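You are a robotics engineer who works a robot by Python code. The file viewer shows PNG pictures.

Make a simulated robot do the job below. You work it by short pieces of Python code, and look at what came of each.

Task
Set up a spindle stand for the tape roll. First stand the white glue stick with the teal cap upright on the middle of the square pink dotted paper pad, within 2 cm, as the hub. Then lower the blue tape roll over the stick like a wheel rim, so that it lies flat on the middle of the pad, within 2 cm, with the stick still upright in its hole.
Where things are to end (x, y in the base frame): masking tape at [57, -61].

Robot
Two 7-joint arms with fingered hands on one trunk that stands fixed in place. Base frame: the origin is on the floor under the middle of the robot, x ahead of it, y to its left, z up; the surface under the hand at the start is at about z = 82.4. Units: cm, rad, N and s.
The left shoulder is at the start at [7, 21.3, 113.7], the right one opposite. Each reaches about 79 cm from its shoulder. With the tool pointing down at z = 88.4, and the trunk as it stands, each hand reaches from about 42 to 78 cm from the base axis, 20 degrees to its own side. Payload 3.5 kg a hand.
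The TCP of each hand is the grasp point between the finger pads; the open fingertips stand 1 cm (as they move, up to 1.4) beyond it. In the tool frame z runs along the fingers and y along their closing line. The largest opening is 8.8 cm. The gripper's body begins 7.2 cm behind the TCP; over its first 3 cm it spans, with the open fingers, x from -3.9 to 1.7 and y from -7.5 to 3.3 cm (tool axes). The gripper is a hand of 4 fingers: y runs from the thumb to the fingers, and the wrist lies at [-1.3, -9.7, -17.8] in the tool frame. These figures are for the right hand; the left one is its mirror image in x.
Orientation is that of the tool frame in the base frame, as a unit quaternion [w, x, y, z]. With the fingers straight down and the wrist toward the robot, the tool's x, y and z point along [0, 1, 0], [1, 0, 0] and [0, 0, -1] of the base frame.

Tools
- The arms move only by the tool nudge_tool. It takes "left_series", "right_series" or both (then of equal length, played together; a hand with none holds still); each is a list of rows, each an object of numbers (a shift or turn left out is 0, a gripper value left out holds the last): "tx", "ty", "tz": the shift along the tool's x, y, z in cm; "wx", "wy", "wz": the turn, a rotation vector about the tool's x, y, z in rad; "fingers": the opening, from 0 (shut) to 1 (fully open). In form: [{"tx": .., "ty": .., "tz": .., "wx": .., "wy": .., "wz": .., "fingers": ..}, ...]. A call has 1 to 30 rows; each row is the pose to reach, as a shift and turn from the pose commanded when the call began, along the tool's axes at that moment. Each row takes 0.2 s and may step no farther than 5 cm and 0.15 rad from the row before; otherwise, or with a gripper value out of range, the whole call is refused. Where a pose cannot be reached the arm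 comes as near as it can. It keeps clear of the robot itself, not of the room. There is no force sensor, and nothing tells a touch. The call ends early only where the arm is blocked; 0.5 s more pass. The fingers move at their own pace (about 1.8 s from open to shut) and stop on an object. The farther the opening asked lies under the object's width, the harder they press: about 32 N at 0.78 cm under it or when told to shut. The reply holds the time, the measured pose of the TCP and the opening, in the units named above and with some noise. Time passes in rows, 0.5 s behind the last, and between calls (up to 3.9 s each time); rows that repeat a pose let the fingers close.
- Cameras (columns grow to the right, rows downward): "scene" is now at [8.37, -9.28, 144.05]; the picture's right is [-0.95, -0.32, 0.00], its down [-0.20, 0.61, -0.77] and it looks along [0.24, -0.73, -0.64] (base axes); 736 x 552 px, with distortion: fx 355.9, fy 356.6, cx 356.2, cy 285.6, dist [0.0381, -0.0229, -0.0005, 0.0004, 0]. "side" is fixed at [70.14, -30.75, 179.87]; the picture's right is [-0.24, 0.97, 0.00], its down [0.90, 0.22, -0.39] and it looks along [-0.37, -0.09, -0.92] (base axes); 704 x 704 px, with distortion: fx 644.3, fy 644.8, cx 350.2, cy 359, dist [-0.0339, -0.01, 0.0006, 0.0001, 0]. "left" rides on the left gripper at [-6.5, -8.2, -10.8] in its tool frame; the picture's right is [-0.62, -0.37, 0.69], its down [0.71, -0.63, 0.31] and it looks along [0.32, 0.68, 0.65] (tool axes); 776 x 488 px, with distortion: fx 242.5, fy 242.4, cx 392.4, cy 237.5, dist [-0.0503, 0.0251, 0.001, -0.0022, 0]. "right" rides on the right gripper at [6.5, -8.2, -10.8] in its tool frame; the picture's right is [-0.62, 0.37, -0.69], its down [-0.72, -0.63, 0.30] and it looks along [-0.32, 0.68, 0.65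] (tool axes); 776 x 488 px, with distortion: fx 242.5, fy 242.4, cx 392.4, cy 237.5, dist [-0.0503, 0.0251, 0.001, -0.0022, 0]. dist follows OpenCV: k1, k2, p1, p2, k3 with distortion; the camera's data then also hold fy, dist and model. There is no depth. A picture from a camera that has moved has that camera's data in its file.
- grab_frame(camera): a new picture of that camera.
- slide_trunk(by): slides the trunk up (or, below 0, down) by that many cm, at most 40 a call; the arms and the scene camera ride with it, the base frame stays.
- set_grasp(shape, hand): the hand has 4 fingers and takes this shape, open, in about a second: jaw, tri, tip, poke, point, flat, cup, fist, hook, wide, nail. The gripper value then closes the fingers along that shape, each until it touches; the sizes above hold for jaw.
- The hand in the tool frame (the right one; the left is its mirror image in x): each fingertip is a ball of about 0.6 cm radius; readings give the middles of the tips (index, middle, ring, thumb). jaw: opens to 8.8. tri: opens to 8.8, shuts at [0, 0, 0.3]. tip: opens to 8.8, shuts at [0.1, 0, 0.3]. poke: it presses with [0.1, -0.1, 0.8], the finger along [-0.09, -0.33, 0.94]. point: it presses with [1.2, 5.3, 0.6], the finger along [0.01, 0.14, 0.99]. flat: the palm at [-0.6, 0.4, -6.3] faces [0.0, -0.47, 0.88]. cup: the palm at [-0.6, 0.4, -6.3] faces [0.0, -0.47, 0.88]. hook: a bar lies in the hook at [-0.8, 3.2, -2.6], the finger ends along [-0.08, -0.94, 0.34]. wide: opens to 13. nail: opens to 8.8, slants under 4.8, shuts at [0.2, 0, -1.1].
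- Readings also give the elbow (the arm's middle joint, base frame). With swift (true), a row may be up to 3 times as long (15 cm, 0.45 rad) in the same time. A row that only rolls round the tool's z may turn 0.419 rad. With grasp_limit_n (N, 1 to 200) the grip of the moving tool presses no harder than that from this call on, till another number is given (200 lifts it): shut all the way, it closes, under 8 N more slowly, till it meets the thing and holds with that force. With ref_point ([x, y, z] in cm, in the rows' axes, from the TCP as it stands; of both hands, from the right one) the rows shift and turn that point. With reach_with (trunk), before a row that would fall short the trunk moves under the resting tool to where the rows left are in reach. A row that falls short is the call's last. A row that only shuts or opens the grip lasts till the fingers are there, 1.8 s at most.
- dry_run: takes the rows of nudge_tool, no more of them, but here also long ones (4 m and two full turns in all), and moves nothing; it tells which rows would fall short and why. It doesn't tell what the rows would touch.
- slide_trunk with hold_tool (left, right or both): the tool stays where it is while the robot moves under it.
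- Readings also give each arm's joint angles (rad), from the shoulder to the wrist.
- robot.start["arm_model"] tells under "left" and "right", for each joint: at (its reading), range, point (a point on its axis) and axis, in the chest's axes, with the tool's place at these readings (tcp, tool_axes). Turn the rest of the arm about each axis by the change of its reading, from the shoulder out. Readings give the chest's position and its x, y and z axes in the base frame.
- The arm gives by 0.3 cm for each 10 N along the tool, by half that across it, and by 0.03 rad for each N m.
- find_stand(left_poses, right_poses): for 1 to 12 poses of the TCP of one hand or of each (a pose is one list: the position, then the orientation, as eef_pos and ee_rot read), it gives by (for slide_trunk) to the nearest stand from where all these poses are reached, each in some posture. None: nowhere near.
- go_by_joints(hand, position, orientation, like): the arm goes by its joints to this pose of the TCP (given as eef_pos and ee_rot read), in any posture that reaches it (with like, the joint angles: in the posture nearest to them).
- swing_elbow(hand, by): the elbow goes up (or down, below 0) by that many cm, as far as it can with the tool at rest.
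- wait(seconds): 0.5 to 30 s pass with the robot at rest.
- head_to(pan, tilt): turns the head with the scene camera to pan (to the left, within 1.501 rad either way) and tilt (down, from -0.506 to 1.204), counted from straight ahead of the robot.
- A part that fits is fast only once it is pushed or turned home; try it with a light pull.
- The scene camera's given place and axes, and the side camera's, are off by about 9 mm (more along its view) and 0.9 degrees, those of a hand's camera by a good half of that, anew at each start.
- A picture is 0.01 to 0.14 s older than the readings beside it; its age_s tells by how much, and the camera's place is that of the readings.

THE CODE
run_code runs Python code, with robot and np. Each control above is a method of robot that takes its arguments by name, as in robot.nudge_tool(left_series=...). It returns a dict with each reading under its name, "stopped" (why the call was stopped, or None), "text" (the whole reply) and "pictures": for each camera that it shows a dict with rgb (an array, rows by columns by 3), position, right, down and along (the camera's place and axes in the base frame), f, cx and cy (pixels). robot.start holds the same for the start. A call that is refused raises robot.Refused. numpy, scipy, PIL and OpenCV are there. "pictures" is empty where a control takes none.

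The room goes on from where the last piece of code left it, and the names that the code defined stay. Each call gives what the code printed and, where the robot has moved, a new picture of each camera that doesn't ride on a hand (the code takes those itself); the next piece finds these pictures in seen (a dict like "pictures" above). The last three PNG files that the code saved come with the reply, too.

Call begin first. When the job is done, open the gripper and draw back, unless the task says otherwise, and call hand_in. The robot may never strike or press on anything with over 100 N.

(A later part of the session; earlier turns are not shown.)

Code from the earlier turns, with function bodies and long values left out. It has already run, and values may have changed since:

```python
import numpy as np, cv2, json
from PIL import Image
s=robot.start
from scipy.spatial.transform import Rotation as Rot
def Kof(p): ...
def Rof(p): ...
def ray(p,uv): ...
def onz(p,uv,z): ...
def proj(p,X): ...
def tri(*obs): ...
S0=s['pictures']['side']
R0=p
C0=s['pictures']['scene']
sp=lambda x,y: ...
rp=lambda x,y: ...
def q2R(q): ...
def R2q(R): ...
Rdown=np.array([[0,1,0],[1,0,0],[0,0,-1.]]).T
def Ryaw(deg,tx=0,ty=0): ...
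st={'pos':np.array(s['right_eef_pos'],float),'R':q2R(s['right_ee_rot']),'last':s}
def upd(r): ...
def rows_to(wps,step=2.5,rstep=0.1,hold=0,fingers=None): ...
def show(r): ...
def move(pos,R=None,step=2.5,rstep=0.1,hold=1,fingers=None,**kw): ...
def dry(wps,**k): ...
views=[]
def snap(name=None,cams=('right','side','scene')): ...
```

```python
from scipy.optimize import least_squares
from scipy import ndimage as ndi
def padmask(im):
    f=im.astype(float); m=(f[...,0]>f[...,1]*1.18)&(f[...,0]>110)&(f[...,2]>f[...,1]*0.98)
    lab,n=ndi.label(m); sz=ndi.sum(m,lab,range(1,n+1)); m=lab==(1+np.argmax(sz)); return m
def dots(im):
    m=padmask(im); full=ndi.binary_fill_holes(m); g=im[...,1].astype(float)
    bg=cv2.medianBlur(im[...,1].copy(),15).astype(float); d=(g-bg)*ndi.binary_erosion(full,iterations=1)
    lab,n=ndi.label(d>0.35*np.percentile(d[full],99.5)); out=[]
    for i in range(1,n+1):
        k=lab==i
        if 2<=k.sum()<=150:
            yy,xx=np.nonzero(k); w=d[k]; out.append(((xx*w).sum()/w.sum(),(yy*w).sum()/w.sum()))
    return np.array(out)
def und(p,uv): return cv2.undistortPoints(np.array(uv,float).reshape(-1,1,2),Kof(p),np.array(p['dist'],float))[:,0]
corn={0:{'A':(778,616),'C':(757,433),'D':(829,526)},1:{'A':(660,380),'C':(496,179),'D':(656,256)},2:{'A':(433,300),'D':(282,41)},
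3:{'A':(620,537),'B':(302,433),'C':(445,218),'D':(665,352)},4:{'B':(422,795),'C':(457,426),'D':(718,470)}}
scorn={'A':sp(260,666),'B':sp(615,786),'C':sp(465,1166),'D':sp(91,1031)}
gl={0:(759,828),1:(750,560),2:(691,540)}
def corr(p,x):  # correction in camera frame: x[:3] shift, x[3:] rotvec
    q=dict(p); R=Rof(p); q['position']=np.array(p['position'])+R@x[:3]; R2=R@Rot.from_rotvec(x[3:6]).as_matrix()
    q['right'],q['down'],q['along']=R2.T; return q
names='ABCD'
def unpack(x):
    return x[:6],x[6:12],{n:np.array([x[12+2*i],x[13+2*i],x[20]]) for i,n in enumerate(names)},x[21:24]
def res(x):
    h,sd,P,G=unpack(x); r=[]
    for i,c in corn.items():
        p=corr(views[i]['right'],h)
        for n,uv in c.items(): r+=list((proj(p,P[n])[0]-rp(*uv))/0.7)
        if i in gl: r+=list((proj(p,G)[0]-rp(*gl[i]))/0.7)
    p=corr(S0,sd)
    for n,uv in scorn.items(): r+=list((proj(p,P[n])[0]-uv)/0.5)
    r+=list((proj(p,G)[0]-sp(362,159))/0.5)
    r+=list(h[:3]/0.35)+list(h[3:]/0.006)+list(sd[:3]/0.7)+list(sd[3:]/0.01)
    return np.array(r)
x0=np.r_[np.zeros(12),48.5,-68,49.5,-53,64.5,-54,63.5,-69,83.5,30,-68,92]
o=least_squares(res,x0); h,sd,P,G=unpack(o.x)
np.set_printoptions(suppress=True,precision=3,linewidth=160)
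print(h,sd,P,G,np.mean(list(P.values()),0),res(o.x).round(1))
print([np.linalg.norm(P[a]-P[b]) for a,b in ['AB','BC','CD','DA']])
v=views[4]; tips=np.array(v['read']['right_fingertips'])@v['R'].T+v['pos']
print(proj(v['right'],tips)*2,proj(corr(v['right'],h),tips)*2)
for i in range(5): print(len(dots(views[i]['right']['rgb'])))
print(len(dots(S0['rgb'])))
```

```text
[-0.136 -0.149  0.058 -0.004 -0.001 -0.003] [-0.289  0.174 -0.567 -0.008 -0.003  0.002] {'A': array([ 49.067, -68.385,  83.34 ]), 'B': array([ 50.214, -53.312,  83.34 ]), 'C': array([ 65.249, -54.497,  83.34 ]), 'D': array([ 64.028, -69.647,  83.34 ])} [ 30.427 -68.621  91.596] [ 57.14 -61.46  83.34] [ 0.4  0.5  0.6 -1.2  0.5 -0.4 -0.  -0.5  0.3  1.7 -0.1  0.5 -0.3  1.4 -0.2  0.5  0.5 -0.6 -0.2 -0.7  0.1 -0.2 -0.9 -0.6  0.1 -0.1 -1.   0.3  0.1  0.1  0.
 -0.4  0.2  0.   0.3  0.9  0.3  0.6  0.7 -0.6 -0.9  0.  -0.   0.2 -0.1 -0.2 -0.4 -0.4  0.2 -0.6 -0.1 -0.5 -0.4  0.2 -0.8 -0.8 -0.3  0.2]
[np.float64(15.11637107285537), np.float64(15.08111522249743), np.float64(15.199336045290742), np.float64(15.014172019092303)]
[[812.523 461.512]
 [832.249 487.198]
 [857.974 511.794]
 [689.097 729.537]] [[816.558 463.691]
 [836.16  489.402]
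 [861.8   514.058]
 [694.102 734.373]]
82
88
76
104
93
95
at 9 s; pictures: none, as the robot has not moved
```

```python
D0=dots(S0['rgb']); Sc=corr(S0,sd)
W=np.array([onz(Sc,d,P['A'][2]) for d in D0])
# keep well separated dots only
dd=np.linalg.norm(W[:,None]-W[None],axis=2)+np.eye(len(W))*9; keep=dd.min(1)>0.95; W=W[keep];D0k=D0[keep]; print(len(W))
M={}
for i in range(5):
    p=corr(views[i]['right'],h); D=dots(p['rgb']); Wi=np.array([onz(p,d,P['A'][2]) for d in D])
    dist=np.linalg.norm(W[:,None]-Wi[None],axis=2); j=dist.argmin(1); ok=dist.min(1)<0.35
    M[i]=(np.nonzero(ok)[0],D[j[ok]]); print(i,ok.sum(),(Wi[j[ok]]-W[ok]).mean(0))
nv=5
def res2(x):
    h,sd,P,G=unpack(x); pv=x[24:24+6*nv].reshape(nv,6); Wd=np.c_[x[24+6*nv:].reshape(-1,2),np.full(len(W),x[20])]; r=[]
    for i,c in corn.items():
        p=corr(corr(views[i]['right'],h),pv[i])
        for n,uv in c.items(): r+=list((proj(p,P[n])[0]-rp(*uv))/0.7)
        if i in gl: r+=list((proj(p,G)[0]-rp(*gl[i]))/0.6)
        r+=list(((proj(p,Wd[M[i][0]])-M[i][1])/0.4).ravel())
        r+=list(pv[i,:3]/0.04)+list(pv[i,3:]/0.0015)
    p=corr(S0,sd)
    for n,uv in scorn.items(): r+=list((proj(p,P[n])[0]-uv)/0.5)
    r+=list((proj(p,G)[0]-sp(362,159))/0.5)
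    r+=list(((proj(p,Wd)-D0k)/0.3).ravel())
    r+=list(h[:3]/0.35)+list(h[3:]/0.006)+list(sd[:3]/0.7)+list(sd[3:]/0.01)
    return np.array(r)
o2=least_squares(res2,np.r_[o.x,np.zeros(6*nv),W[:,:2].ravel()],loss='soft_l1'); h,sd,P,G=unpack(o2.x)
cov=np.linalg.inv(o2.jac.T@o2.jac); print(np.sqrt(np.diag(cov))[:24])
print(h,sd,P,G,np.mean(list(P.values()),0),np.std(o2.fun)); print(o2.x[24:54].reshape(5,6))
Wd=np.c_[o2.x[54:].reshape(-1,2),np.full(len(W),o2.x[20])]
print(proj(corr(v['right'],h),tips)*2)
Image.fromarray(v['right']['rgb'][190:410,310:500]).resize((190*5,220*5),Image.LANCZOS).save('a.png')
```

```text
73
0 26 [-0.177  0.252  0.   ]
1 70 [0.129 0.18  0.   ]
2 51 [-0.068  0.174  0.   ]
3 71 [-0.001  0.18   0.   ]
4 70 [-0.014  0.183  0.   ]
[0.253 0.147 0.24  0.002 0.002 0.002 0.454 0.521 0.436 0.005 0.005 0.003 0.122 0.122 0.108 0.102 0.135 0.125 0.142 0.136 0.361 0.106 0.144 0.387]
[-0.075 -0.06   0.096 -0.004 -0.001 -0.001] [ 0.063  0.103 -0.695 -0.008 -0.005  0.002] {'A': array([ 48.973, -68.359,  83.391]), 'B': array([ 50.151, -53.355,  83.391]), 'C': array([ 65.171, -54.567,  83.391]), 'D': array([ 63.949, -69.65 ,  83.391])} [ 30.385 -68.459  91.842] [ 57.061 -61.483  83.391] 0.5180843814531463
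[[ 0.011 -0.009  0.002  0.001  0.001 -0.   ]
 [-0.004  0.02   0.004 -0.002 -0.    -0.001]
 [ 0.007 -0.018 -0.004  0.001 -0.001  0.   ]
 [-0.023  0.004 -0.    -0.    -0.001  0.   ]
 [ 0.005  0.002 -0.001 -0.     0.     0.   ]]
[[815.047 461.373]
 [834.774 487.175]
 [860.539 511.891]
 [691.671 731.844]]
at 9 s; pictures: a.png
```

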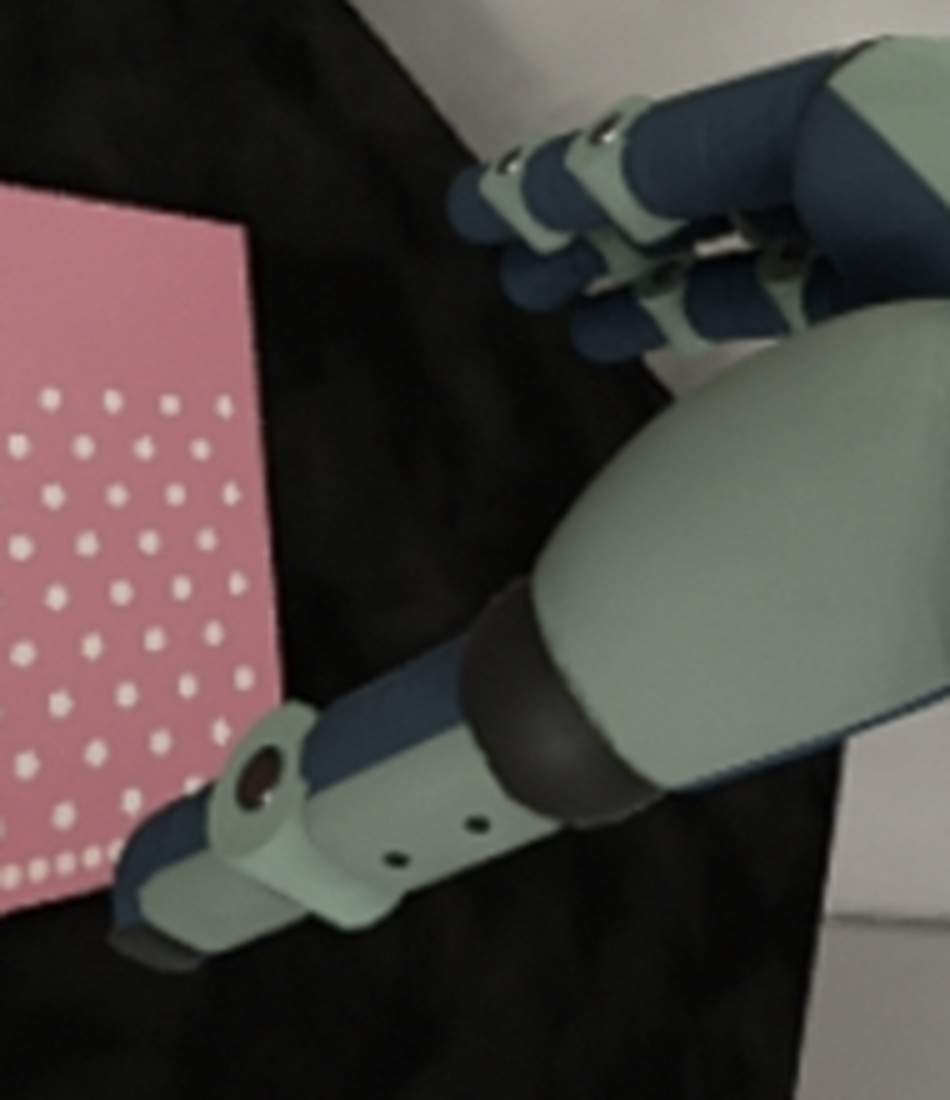

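```python
Sc=corr(S0,sd)
def cam(v,c='right'): return corr(v[c],h if c=='right' else sd)
def circ(c,r,n=180,ax=(0,0,1)):
    ax=np.array(ax,float);ax/=np.linalg.norm(ax);u=np.cross(ax,[0,1,0.01]);u/=np.linalg.norm(u);w=np.cross(ax,u)
    t=np.linspace(0,2*np.pi,n); return np.array(c)+r*(np.outer(np.cos(t),u)+np.outer(np.sin(t),w))
def overlay(p,curves,box=None,k=4,pad=25,pts=None):
    U=[proj(p,c) for c in curves]
    if box is None:
        A=np.vstack(U); box=[int(max(0,A[:,0].min()-pad)),int(max(0,A[:,1].min()-pad)),int(min(p['rgb'].shape[1],A[:,0].max()+pad)),int(min(p['rgb'].shape[0],A[:,1].max()+pad))]
    im=p['rgb'][box[1]:box[3],box[0]:box[2]]; im=(255*(im/255.)**0.7).astype(np.uint8)
    if k is None: k=600/max(im.shape[:2])
    im=cv2.resize(im,None,fx=k,fy=k,interpolation=cv2.INTER_CUBIC)
    for u in U:
        q=((u-box[:2]+.5)*k-.5); cv2.polylines(im,[np.round(q*16).astype(np.int32)],False,(255,255,0),1,cv2.LINE_AA,4)
    return im
def sheet(ims,name,cols=3):
    H=max(i.shape[0] for i in ims);Wd_=max(i.shape[1] for i in ims);rows=(len(ims)+cols-1)//cols
    o=np.zeros((H*rows,Wd_*min(cols,len(ims)),3),np.uint8)
    for n,i in enumerate(ims): o[n//cols*H:n//cols*H+i.shape[0],n%cols*Wd_:n%cols*Wd_+i.shape[1]]=i
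    Image.fromarray(o).save(name)
def blue(im):
    f=im.astype(float); m=(f[...,2]>f[...,0]*1.6)&(f[...,2]>f[...,1]*1.35)&(f[...,2]>45)
    lab,n=ndi.label(m); sz=ndi.sum(m,lab,range(1,n+1)); return lab==(1+np.argmax(sz))
def contours(m):
    cs,_=cv2.findContours(cv2.resize(m.astype(np.uint8),None,fx=4,fy=4,interpolation=cv2.INTER_NEAREST),cv2.RETR_CCOMP,cv2.CHAIN_APPROX_NONE)
    cs=sorted(cs,key=len,reverse=True); return [((c[:,0]+.5)/4-.5)[::12] for c in cs[:2]]
tv=[Sc]+[cam(views[i]) for i in (0,1,2)]
tc=[contours(blue(p['rgb'])) for p in tv]
def hulld(U,pts):
    hull=cv2.convexHull(U.astype(np.float32))[:,0].astype(float)
    idx=cv2.convexHull(U.astype(np.float32),returnPoints=False)[:,0]; H=U[idx]; E=np.roll(H,-1,0)-H; L=np.linalg.norm(E,axis=1); k=L>1e-6
    N=np.c_[E[k,1],-E[k,0]]/L[k,None]; 
    if ((H.mean(0)-H[k])*N).sum(1).mean()>0: N=-N
    return ((pts[:,None]-H[k][None])*N[None]).sum(2).max(1)
def rt(x):
    r=[]
    for p,(co,ci) in zip(tv,tc):
        co=co[co[:,1]<p['rgb'].shape[0]-3]
        r+=list(hulld(proj(p,np.vstack([circ([x[0],x[1],x[2]],x[4],90),circ([x[0],x[1],x[3]],x[4],90)])),co))
        r+=list(hulld(proj(p,circ([x[0],x[1],x[3]],x[5],90)),ci))
    return np.array(r)
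ot=least_squares(rt,[28,-55,82.4,84.8,5.5,4.1],loss='soft_l1',diff_step=1e-4); T=ot.x; print(T,np.std(ot.fun))
sheet([overlay(p,[circ([T[0],T[1],T[2]],T[4]),circ([T[0],T[1],T[3]],T[4]),circ([T[0],T[1],T[3]],3.8),circ([T[0],T[1],T[2]],3.8)],k=None,pad=10) for p in tv],'t.png',2)
gv=[Sc]+[cam(views[i]) for i in (0,1,2,3)]
sheet([overlay(p,[circ(G,1.25),circ([G[0],G[1],82.5],1.25),circ([G[0],G[1],88],1.25)],k=None,pad=10) for p in gv],'g.png',3)
```

```text
Traceback (most recent call last):
  File "code8", line 42, in <module>
    ot=least_squares(rt,[28,-55,82.4,84.8,5.5,4.1],loss='soft_l1',diff_step=1e-4); T=ot.x; print(T,np.std(ot.fun))
  File "code8", line 37, in rt
    for p,(co,ci) in zip(tv,tc):
          ^^^^^^^
ValueError: not enough values to unpack (expected 2, got 1)
at 9 s; pictures: none, as the robot has not moved
```

```python
print([len(c) for c in tc])
def rt(x):
    r=[]
    for p,cc in zip(tv,tc):
        if len(cc)<2: continue
        co,ci=cc
        co=co[co[:,1]<p['rgb'].shape[0]-3]
        r+=list(hulld(proj(p,np.vstack([circ([x[0],x[1],x[2]],x[4],90),circ([x[0],x[1],x[3]],x[4],90)])),co))
        r+=list(hulld(proj(p,circ([x[0],x[1],x[3]],x[5],90)),ci))
    return np.array(r)
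tv[0]=corr(views[1]['side'],sd); tc[0]=contours(blue(tv[0]['rgb']))
ot=least_squares(rt,[28,-55,82.4,84.8,5.5,4.1],loss='soft_l1',diff_step=1e-4); T=ot.x; print(T,np.std(ot.fun))
sheet([overlay(p,[circ([T[0],T[1],T[2]],T[4]),circ([T[0],T[1],T[3]],T[4]),circ([T[0],T[1],T[3]],3.8),circ([T[0],T[1],T[2]],3.8)],k=None,pad=10) for p in tv],'t.png',2)
gv=[Sc]+[cam(views[i]) for i in (0,1,2,3)]
sheet([overlay(p,[circ(G,1.25),circ([G[0],G[1],82.5],1.25),circ([G[0],G[1],88],1.25)],k=None,pad=10) for p in gv],'g.png',3)
```

```text
[1, 2, 2, 2]
[ 28.24  -55.28   82.752  85.061   5.598   4.16 ] 0.5616949357333887
at 9 s; pictures: t.png, g.png
```

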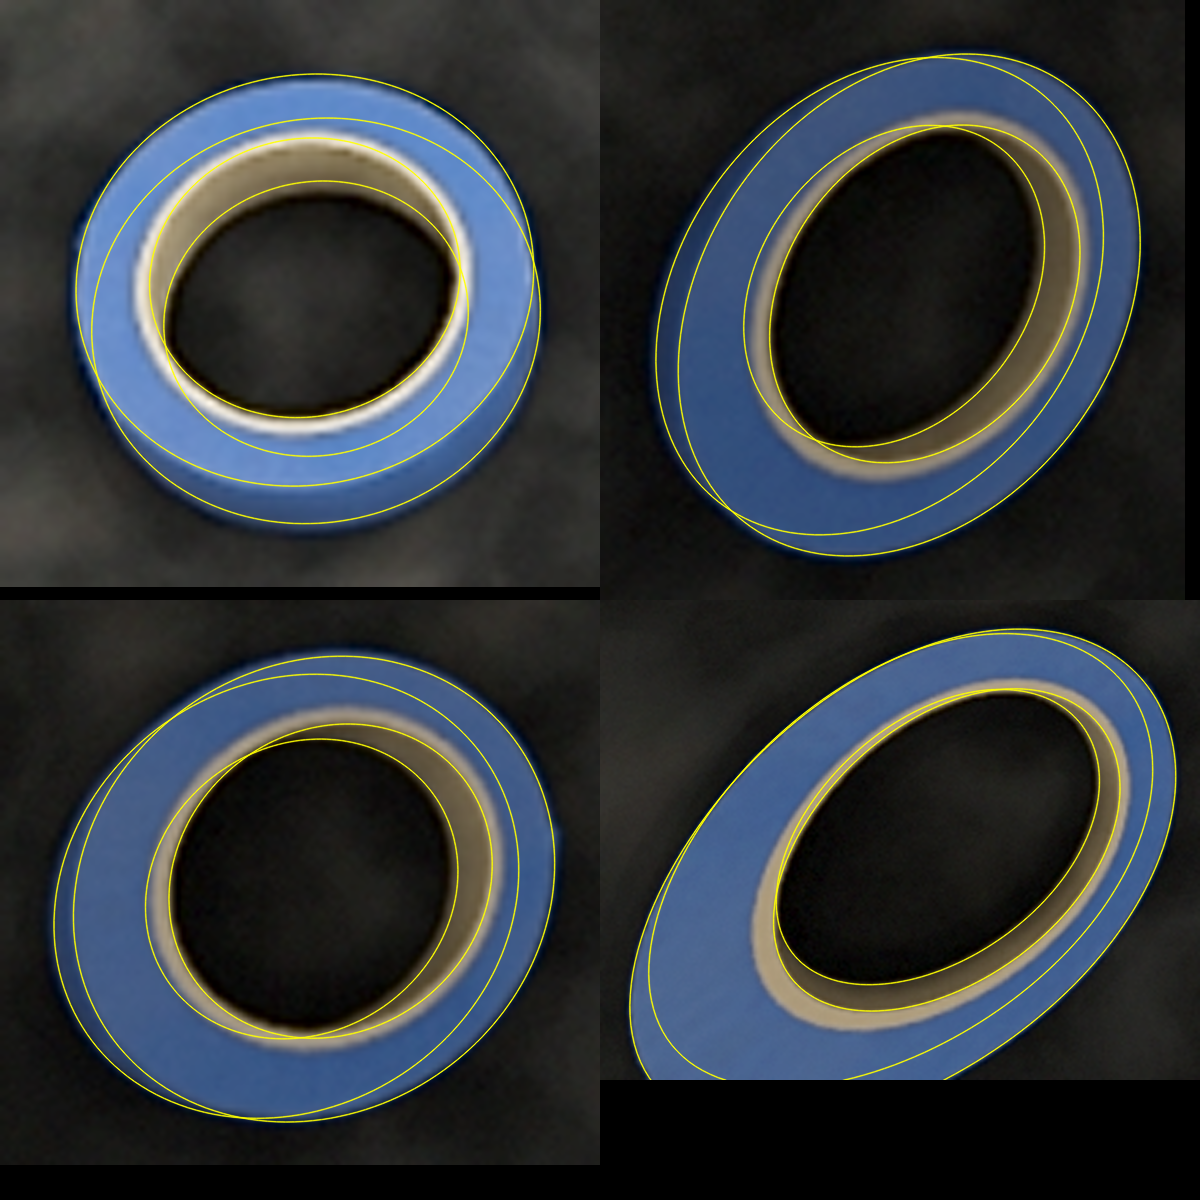

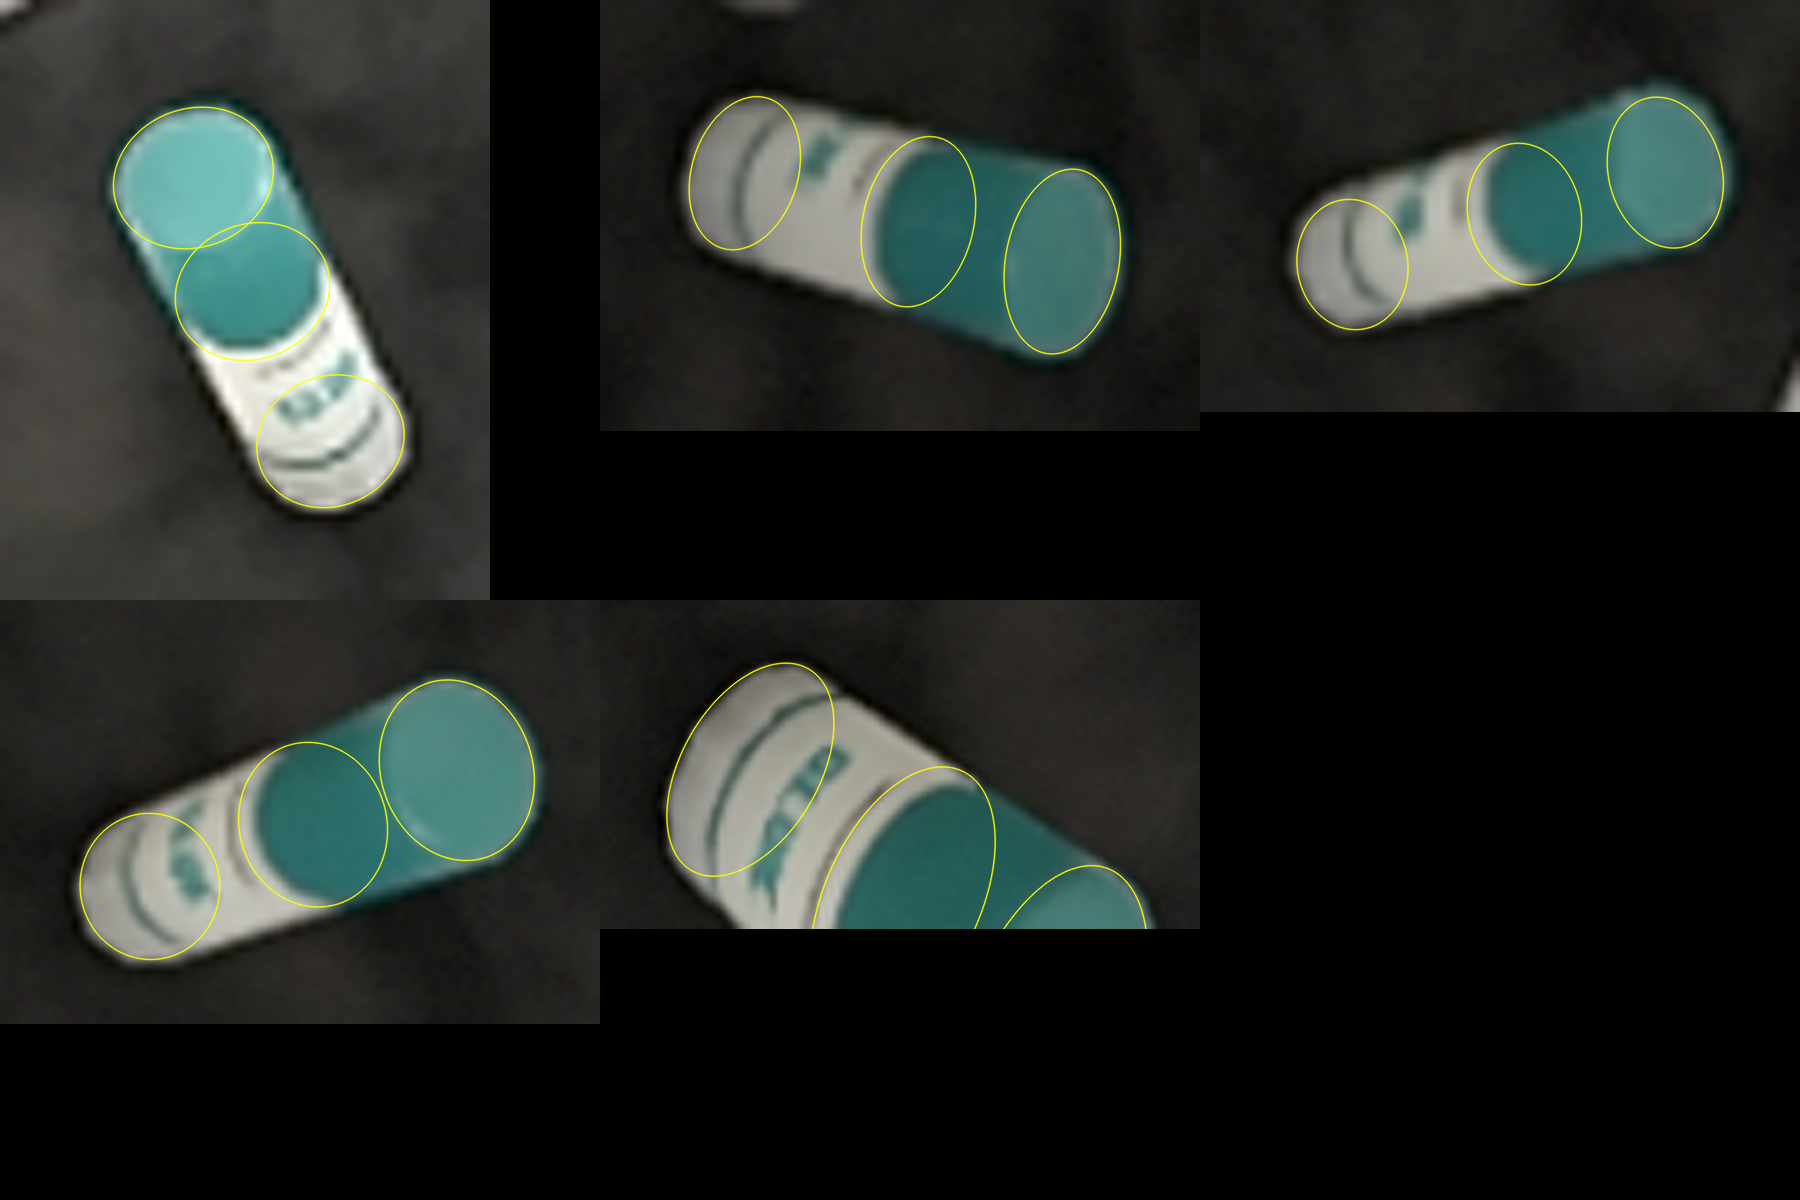

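```python
move([42,-60,110],Ryaw(-48))
Rp=Ryaw(-48,0,45); print(Rp.T)
if Rp[2,0]<0: Rp=Ryaw(-48,0,-45)
print(Rp.T)
dry([([42,-60,110],Rp)])
```

```text
t 11.0 pos [41.83, -60.06, 109.98] err [-0.17 -0.06 -0.02] rerr [-0.003  0.003 -0.001] gap 8.76 elbow [25.04, -27.77, 136.27] stopped None
[[ 0.525  0.473  0.707]
 [ 0.669 -0.743  0.   ]
 [ 0.525  0.473 -0.707]]
[[ 0.525  0.473  0.707]
 [ 0.669 -0.743  0.   ]
 [ 0.525  0.473 -0.707]]
every row is in reach
right fingertips at the last pose, as now bent (base frame): [[45.4, -63.2, 110.3], [44.8, -63.9, 109.3], [43.9, -64.7, 108.5], [38.5, -56.1, 110.0]]
at 11 s; pictures: scene, side
```

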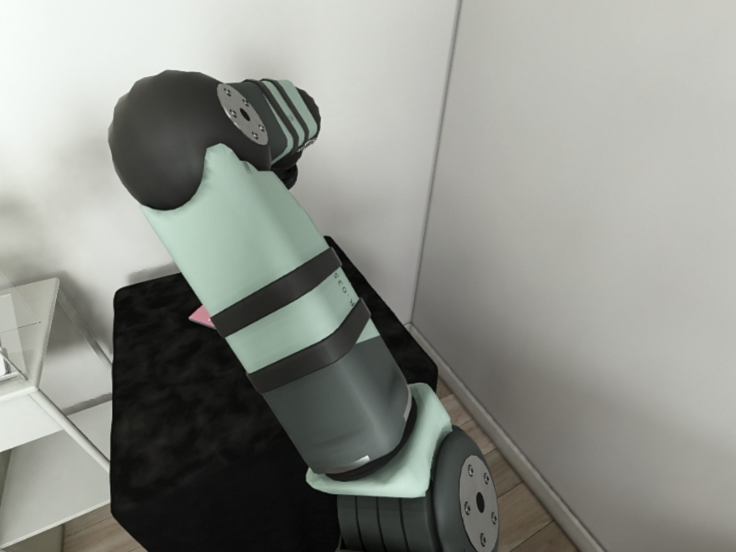

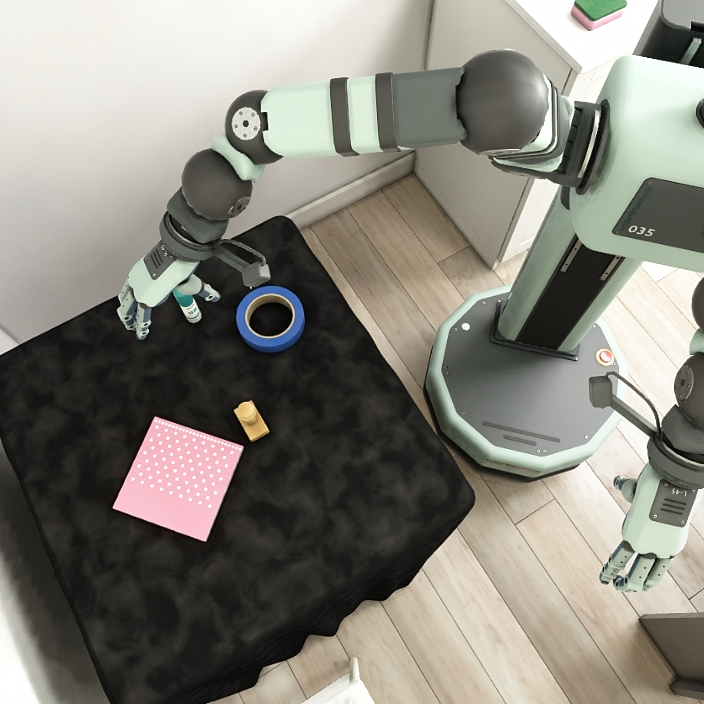

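```python
Rp=Ryaw(-48,0,58); dry([([42,-60,110],Rp)])
move([42,-60,110],Rp)
def grip(f,n=1,**kw):
    r=robot.nudge_tool(right_series=[{'fingers':float(f)} for _ in range(n)],**kw); upd(r); show(r); print(r['right_fingertips']); return r
def profile(v,x=0.5):
    p=cam(v,'side'); ys=np.arange(-10,8,0.025); zs=np.arange(-13,3,0.025); Y,Z=np.meshgrid(ys,zs)
    X=np.c_[np.full(Y.size,x),Y.ravel(),Z.ravel()]@v['R'].T+v['pos']; U=proj(p,X).astype(np.float32).reshape(*Y.shape,2)
    im=cv2.remap(p['rgb'],U[...,0],U[...,1],cv2.INTER_CUBIC); o=im.copy()
    for y in range(-10,8): cv2.line(o,((y+10)*40,0),((y+10)*40,639),(255,255,0) if y else (255,0,0),1); cv2.putText(im,str(y),((y+10)*40+2,12),0,0.4,(255,0,0))
    for z in range(-13,3): cv2.line(o,(0,(z+13)*40),(719,(z+13)*40),(255,255,0) if z else (255,0,0),1); cv2.putText(im,str(z),(2,(z+13)*40+12),0,0.4,(255,0,0))
    im=cv2.addWeighted(im,0.7,o,0.3,0)
    for t in v['read']['right_fingertips']: cv2.circle(im,(int((t[1]+10)*40),int((t[2]+13)*40)),24,(255,0,255),1)
    return im
ims=[]
grip(0.36); ims.append(profile(snap()))
grip(0.2); ims.append(profile(snap()))
r=robot.set_grasp(shape='tri',hand='right'); upd(r); print(r['right_fingertips'])
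grip(0.36); ims.append(profile(snap()))
grip(0.2); ims.append(profile(snap('r.png')))
sheet(ims,'p.png',2)
```

```text
every row is in reach
right fingertips at the last pose, as now bent (base frame): [[45.4, -63.3, 110.4], [45.0, -63.8, 109.2], [44.2, -64.4, 108.2], [38.5, -56.1, 110.1]]
t 13.8 pos [41.87, -59.84, 110.12] err [-0.13  0.16  0.12] rerr [-0.006 -0.    -0.002] gap 8.76 elbow [13.7, -43.41, 132.36] stopped None
t 15.7 pos [41.9, -59.85, 110.08] err [-0.1   0.15  0.08] rerr [-0.006 -0.    -0.002] gap 2.9 elbow [13.71, -43.17, 132.55] stopped None
[[0.57, 2.08, 0.41], [-0.97, 2.21, 0.47], [-2.28, 2.3, -0.01], [-0.13, -2.04, 0.21]]
t 16.8 pos [41.9, -59.85, 110.08] err [-0.1   0.15  0.08] rerr [-0.006 -0.    -0.002] gap 1.75 elbow [13.71, -43.17, 132.55] stopped None
[[0.49, 1.12, 0.16], [-1.0, 1.28, 0.25], [-2.3, 1.64, -0.02], [-0.04, -0.91, 0.04]]
[[0.74, 4.79, 0.39], [-0.69, 4.93, 0.35], [-2.1, -0.6, -4.34], [-0.01, -4.92, 0.19]]
t 19.6 pos [41.9, -59.85, 110.08] err [-0.1   0.15  0.08] rerr [-0.006 -0.    -0.002] gap 3.06 elbow [13.71, -43.17, 132.55] stopped None
[[0.73, 2.27, 0.36], [-0.73, 2.13, 0.38], [-2.1, -0.57, -4.63], [0.02, -2.22, 0.24]]
t 20.7 pos [41.9, -59.85, 110.08] err [-0.1   0.15  0.08] rerr [-0.006 -0.    -0.002] gap 1.66 elbow [13.71, -43.17, 132.55] stopped None
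[[0.73, 1.21, 0.31], [-0.75, 1.36, 0.31], [-2.13, -0.63, -4.74], [0.09, -1.15, 0.08]]
at 21 s; pictures: scene, side, r.png, p.png
```

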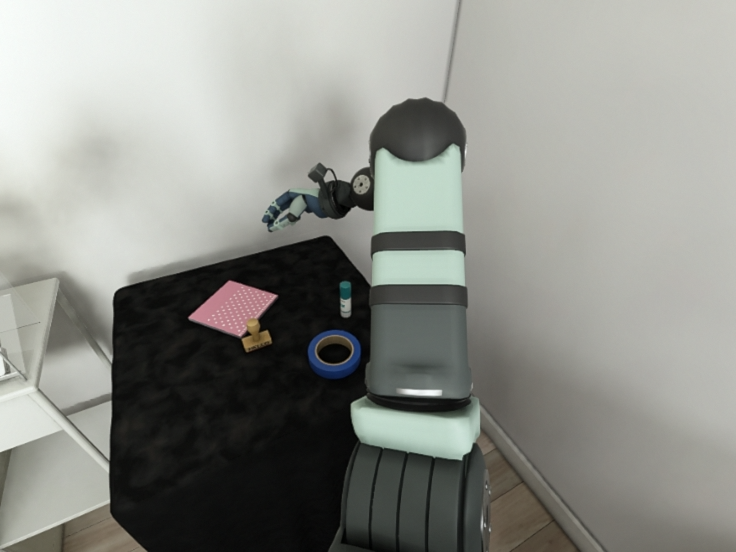

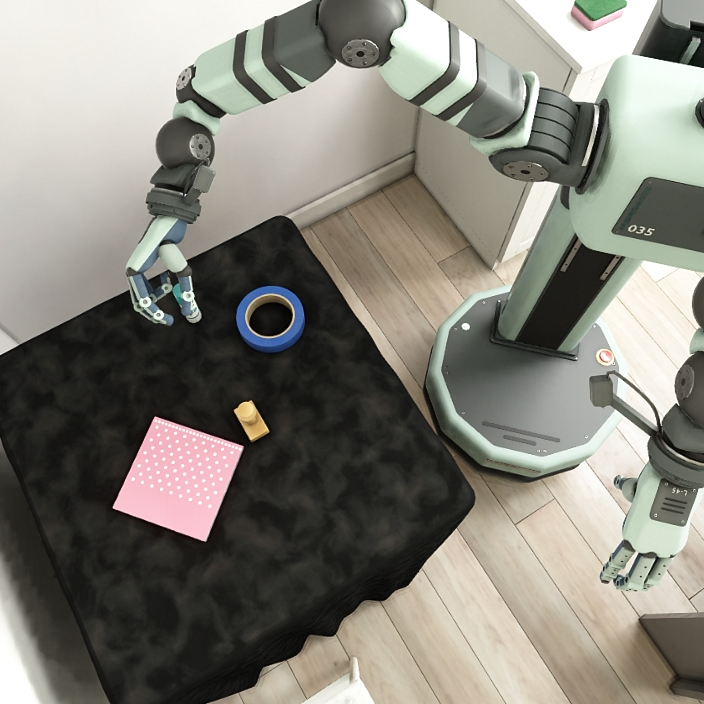

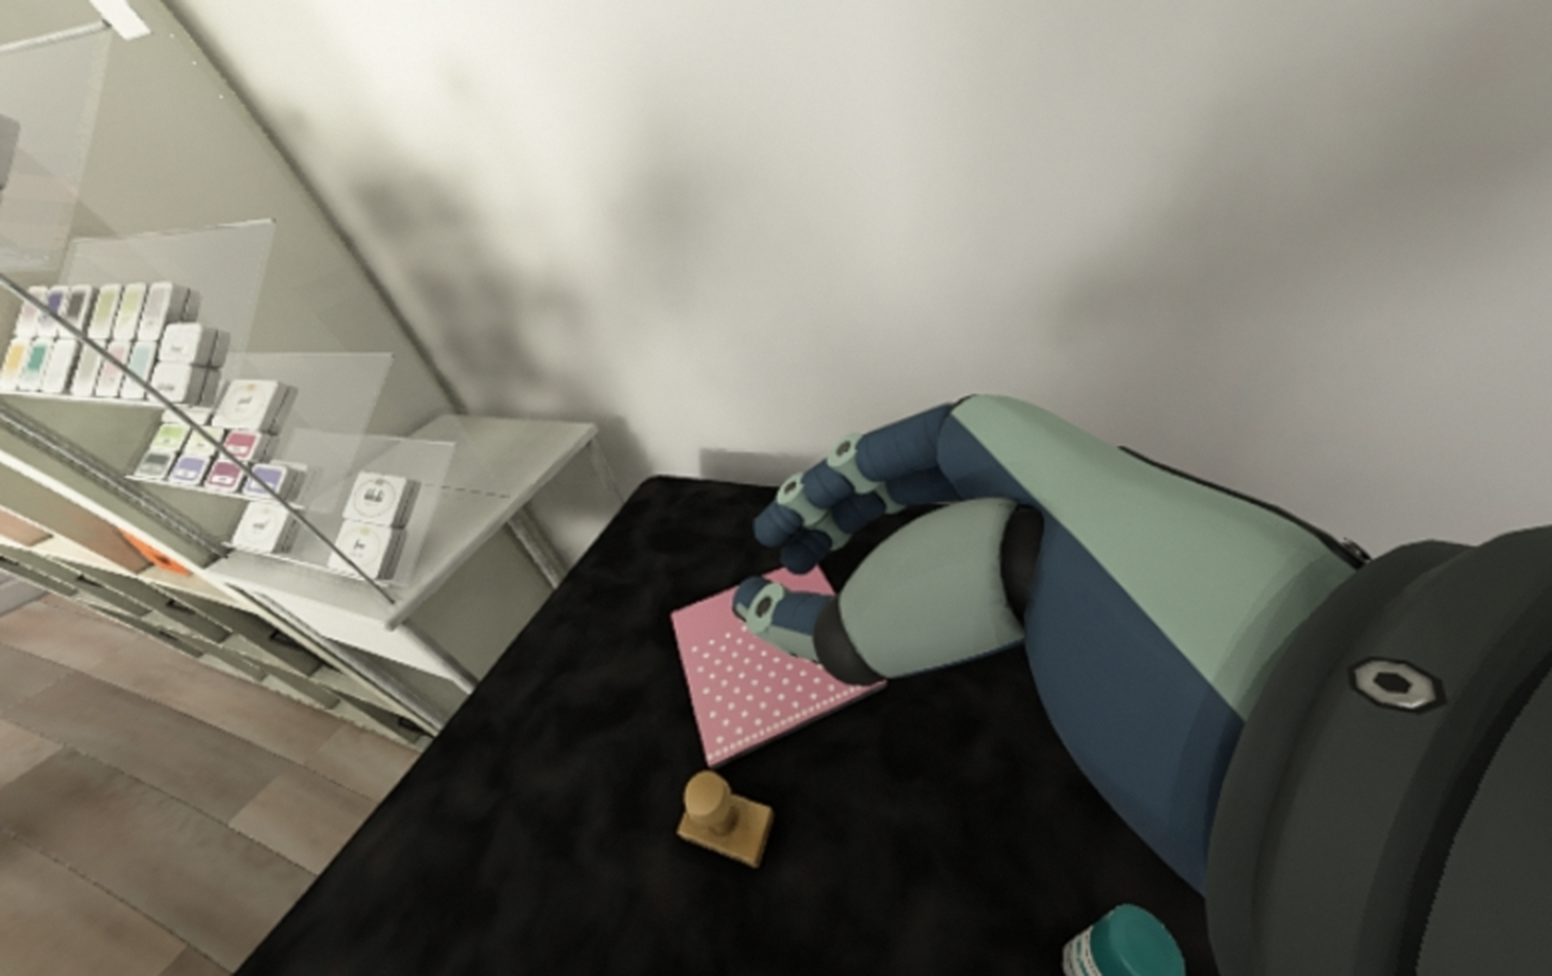

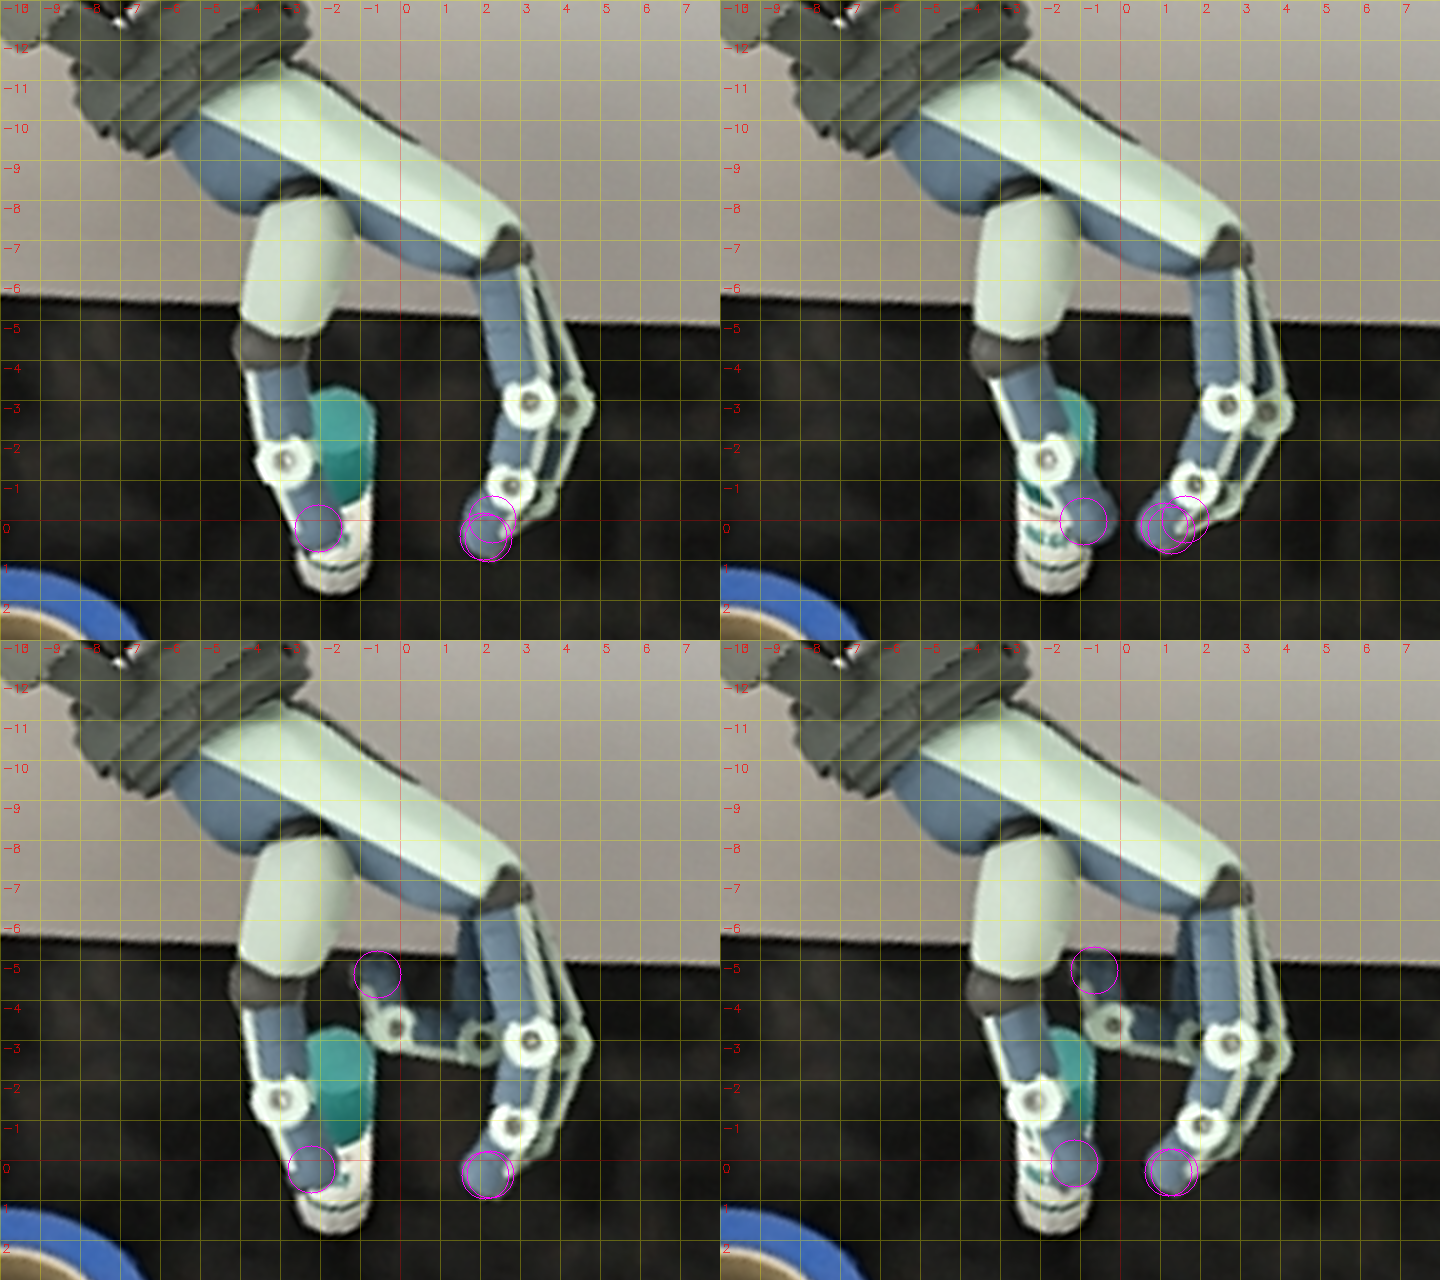

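```python
grip(0.75)
Rg=Ryaw(-50,-2.5)
move([36,-64,106],Rg)
def goto(pos,R=None,n=2,tol=0.06,**k):
    # move so that the MEASURED pose equals pos,R
    R=st.get('wantR',st['R']) if R is None else R; pos=np.array(pos,float); st['wantR']=R
    for i in range(n):
        e=st['mpos']-st['pos']; eR=st['mR']@st['R'].T
        if i and np.linalg.norm(st['mpos']-pos)<tol: break
        r=move(pos-e,eR.T@R,**k)
    print('  -> off',(st['mpos']-pos).round(2),Rot.from_matrix(st['mR']@R.T).as_rotvec().round(3))
    return r
goto([G[0],G[1],96.5],Rg)
v=snap('r.png'); print(v['read']['right_fingertips'])
def stickcurves(c,zb,zt=None,r=1.3):
    zt=zb+9.4 if zt is None else zt
    return [circ([c[0],c[1],zb],r),circ([c[0],c[1],zt],r),circ([c[0],c[1],zt-3.5],r)]
sheet([overlay(cam(v,c),stickcurves(G,82.45),k=None,pad=30) for c in ('right','side')],'g.png',2)
```

```text
t 22.1 pos [41.9, -59.85, 110.08] err [-0.1   0.15  0.08] rerr [-0.006 -0.    -0.002] gap 6.23 elbow [13.71, -43.17, 132.55] stopped None
[[0.71, 3.85, 0.34], [-0.66, 3.86, 0.31], [-2.13, -0.63, -4.74], [0.02, -3.9, 0.17]]
t 24.8 pos [35.93, -63.78, 106.21] err [-0.07  0.22  0.21] rerr [-0.001 -0.001  0.   ] gap 6.23 elbow [26.29, -30.72, 134.16] stopped None
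t 26.4 pos [30.29, -68.45, 96.54] err [-0.16  0.23  0.25] rerr [-0.001 -0.005  0.001] gap 6.23 elbow [24.7, -38.65, 129.49] stopped None
t 26.9 pos [30.31, -68.55, 96.39] err [-0.24  0.14  0.14] rerr [-0.002  0.002 -0.001] gap 6.23 elbow [25.32, -38.2, 129.82] stopped None
  -> off [-0.07 -0.09 -0.11] [-0.001  0.007 -0.002]
[[0.71, 3.85, 0.34], [-0.66, 3.86, 0.31], [-2.13, -0.63, -4.74], [0.02, -3.9, 0.17]]
at 27 s; pictures: scene, side, r.png, g.png
```

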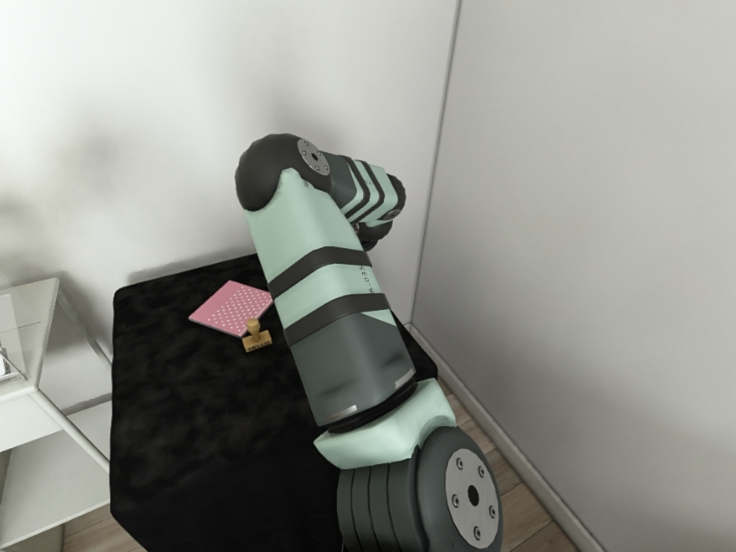

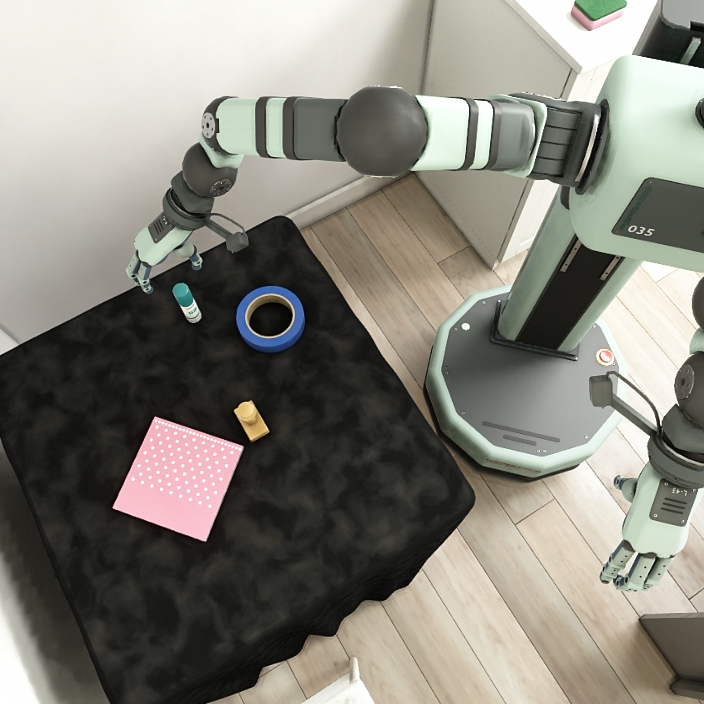

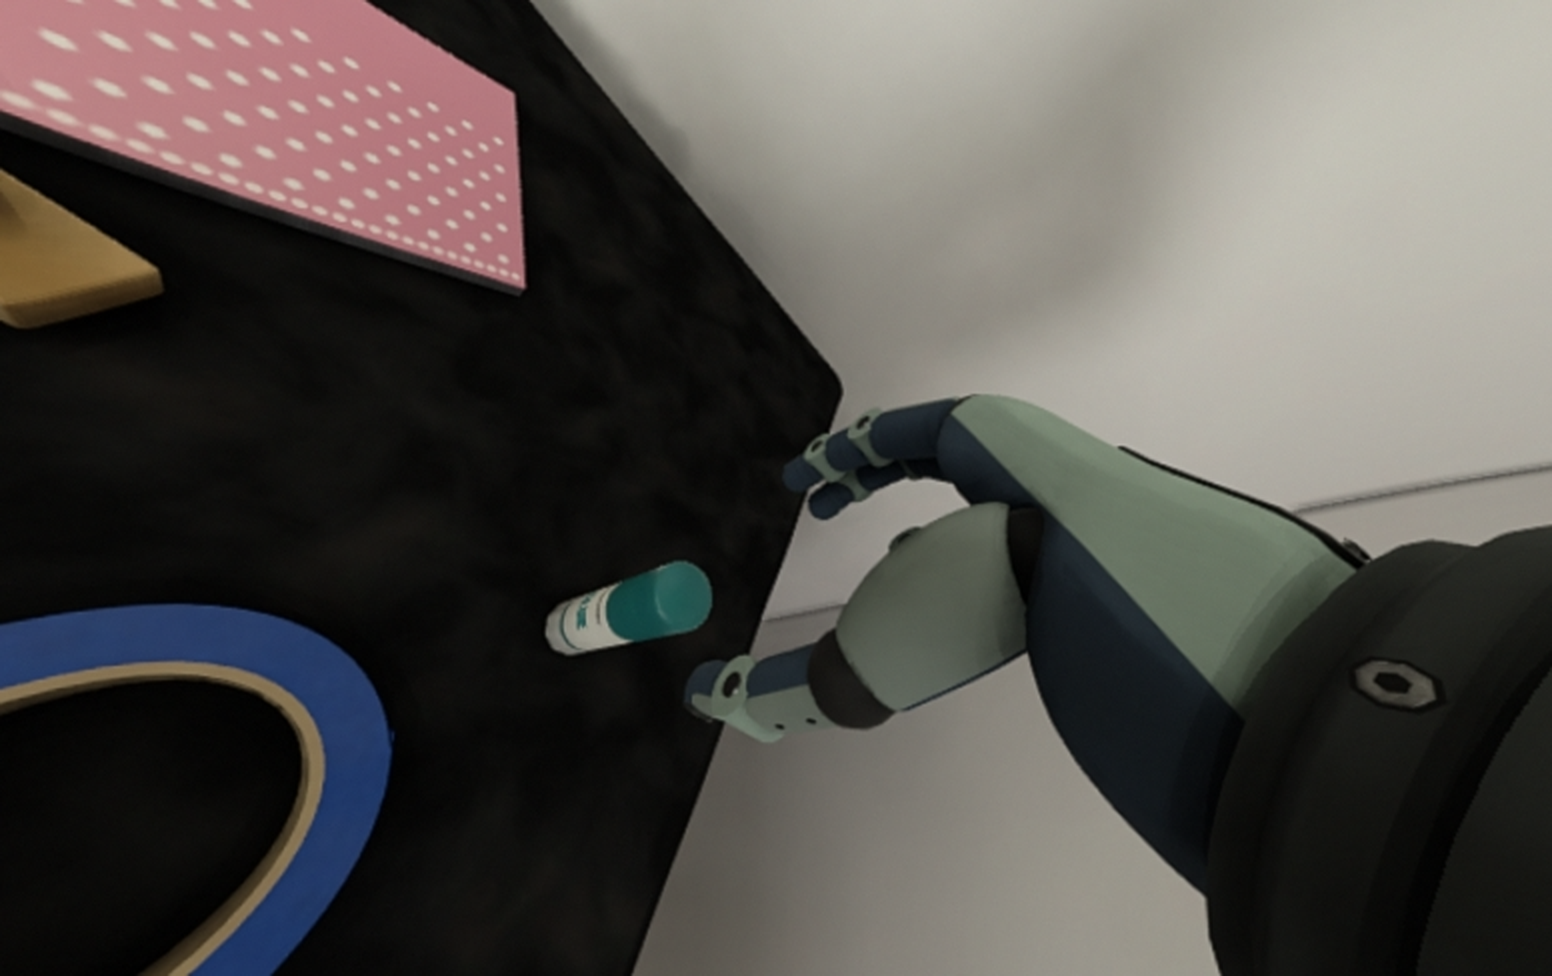

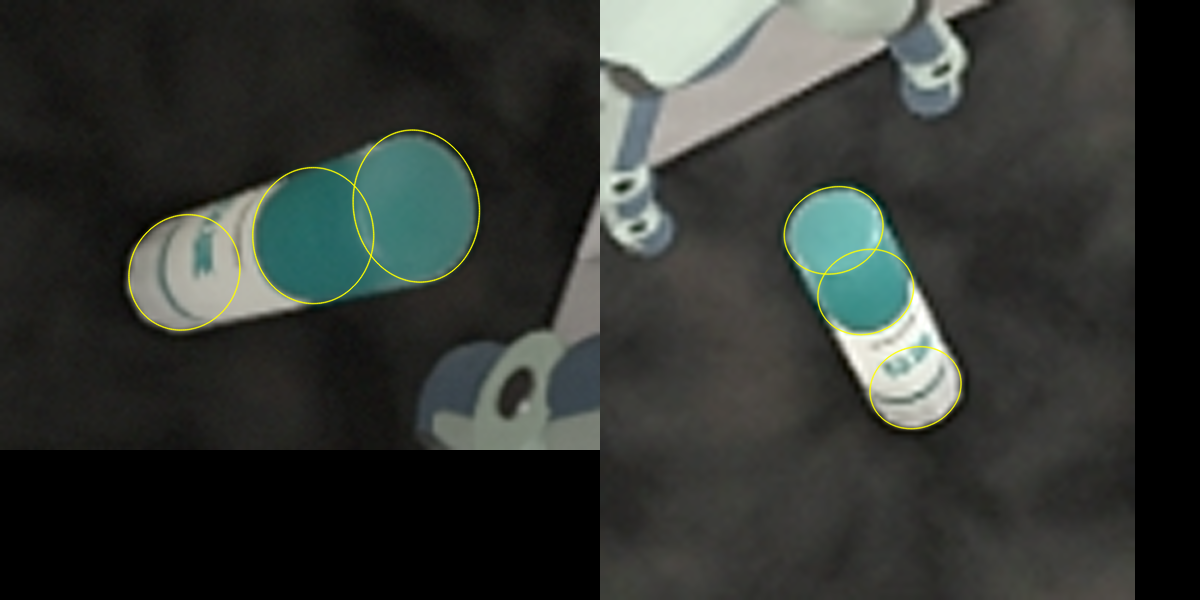

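```python
gp=np.array([G[0],G[1],89.9])-0.05*Rg[:,1]
goto(gp,Rg,step=1.2)
grip(0.48,n=2)
v=snap('r.png')
def tipcurves(v):
    tp=np.array(v['read']['right_fingertips'])@v['R'].T+v['pos']; return tp
print(tipcurves(v)-[G[0],G[1],0])
sheet([overlay(cam(v,c),stickcurves(G,82.45),k=None,pad=30) for c in ('right','side')],'g.png',2)
```

```text
t 28.6 pos [30.39, -68.46, 89.85] err [-0.2   0.1   0.09] rerr [-0.001  0.002 -0.001] gap 6.23 elbow [25.96, -40.49, 125.87] stopped None
t 29.1 pos [30.41, -68.48, 89.86] err [-0.14  0.04  0.05] rerr [ 0.001  0.001 -0.   ] gap 6.23 elbow [25.96, -40.49, 125.87] stopped None
  -> off [ 0.06 -0.06 -0.04] [ 0.001 -0.001  0.   ]
t 30.3 pos [30.41, -68.47, 89.86] err [-0.14  0.05  0.05] rerr [ 0.001  0.001 -0.   ] gap 4.14 elbow [25.96, -40.49, 125.87] stopped None
[[0.66, 2.79, 0.34], [-0.64, 2.74, 0.23], [-2.07, -0.56, -4.59], [-0.02, -2.62, 0.26]]
[[ 2.333 -1.732 89.641]
 [ 1.302 -2.527 89.747]
 [-2.051 -0.767 94.419]
 [-1.666  1.972 89.487]]
at 30 s; pictures: scene, side, r.png, g.png
```

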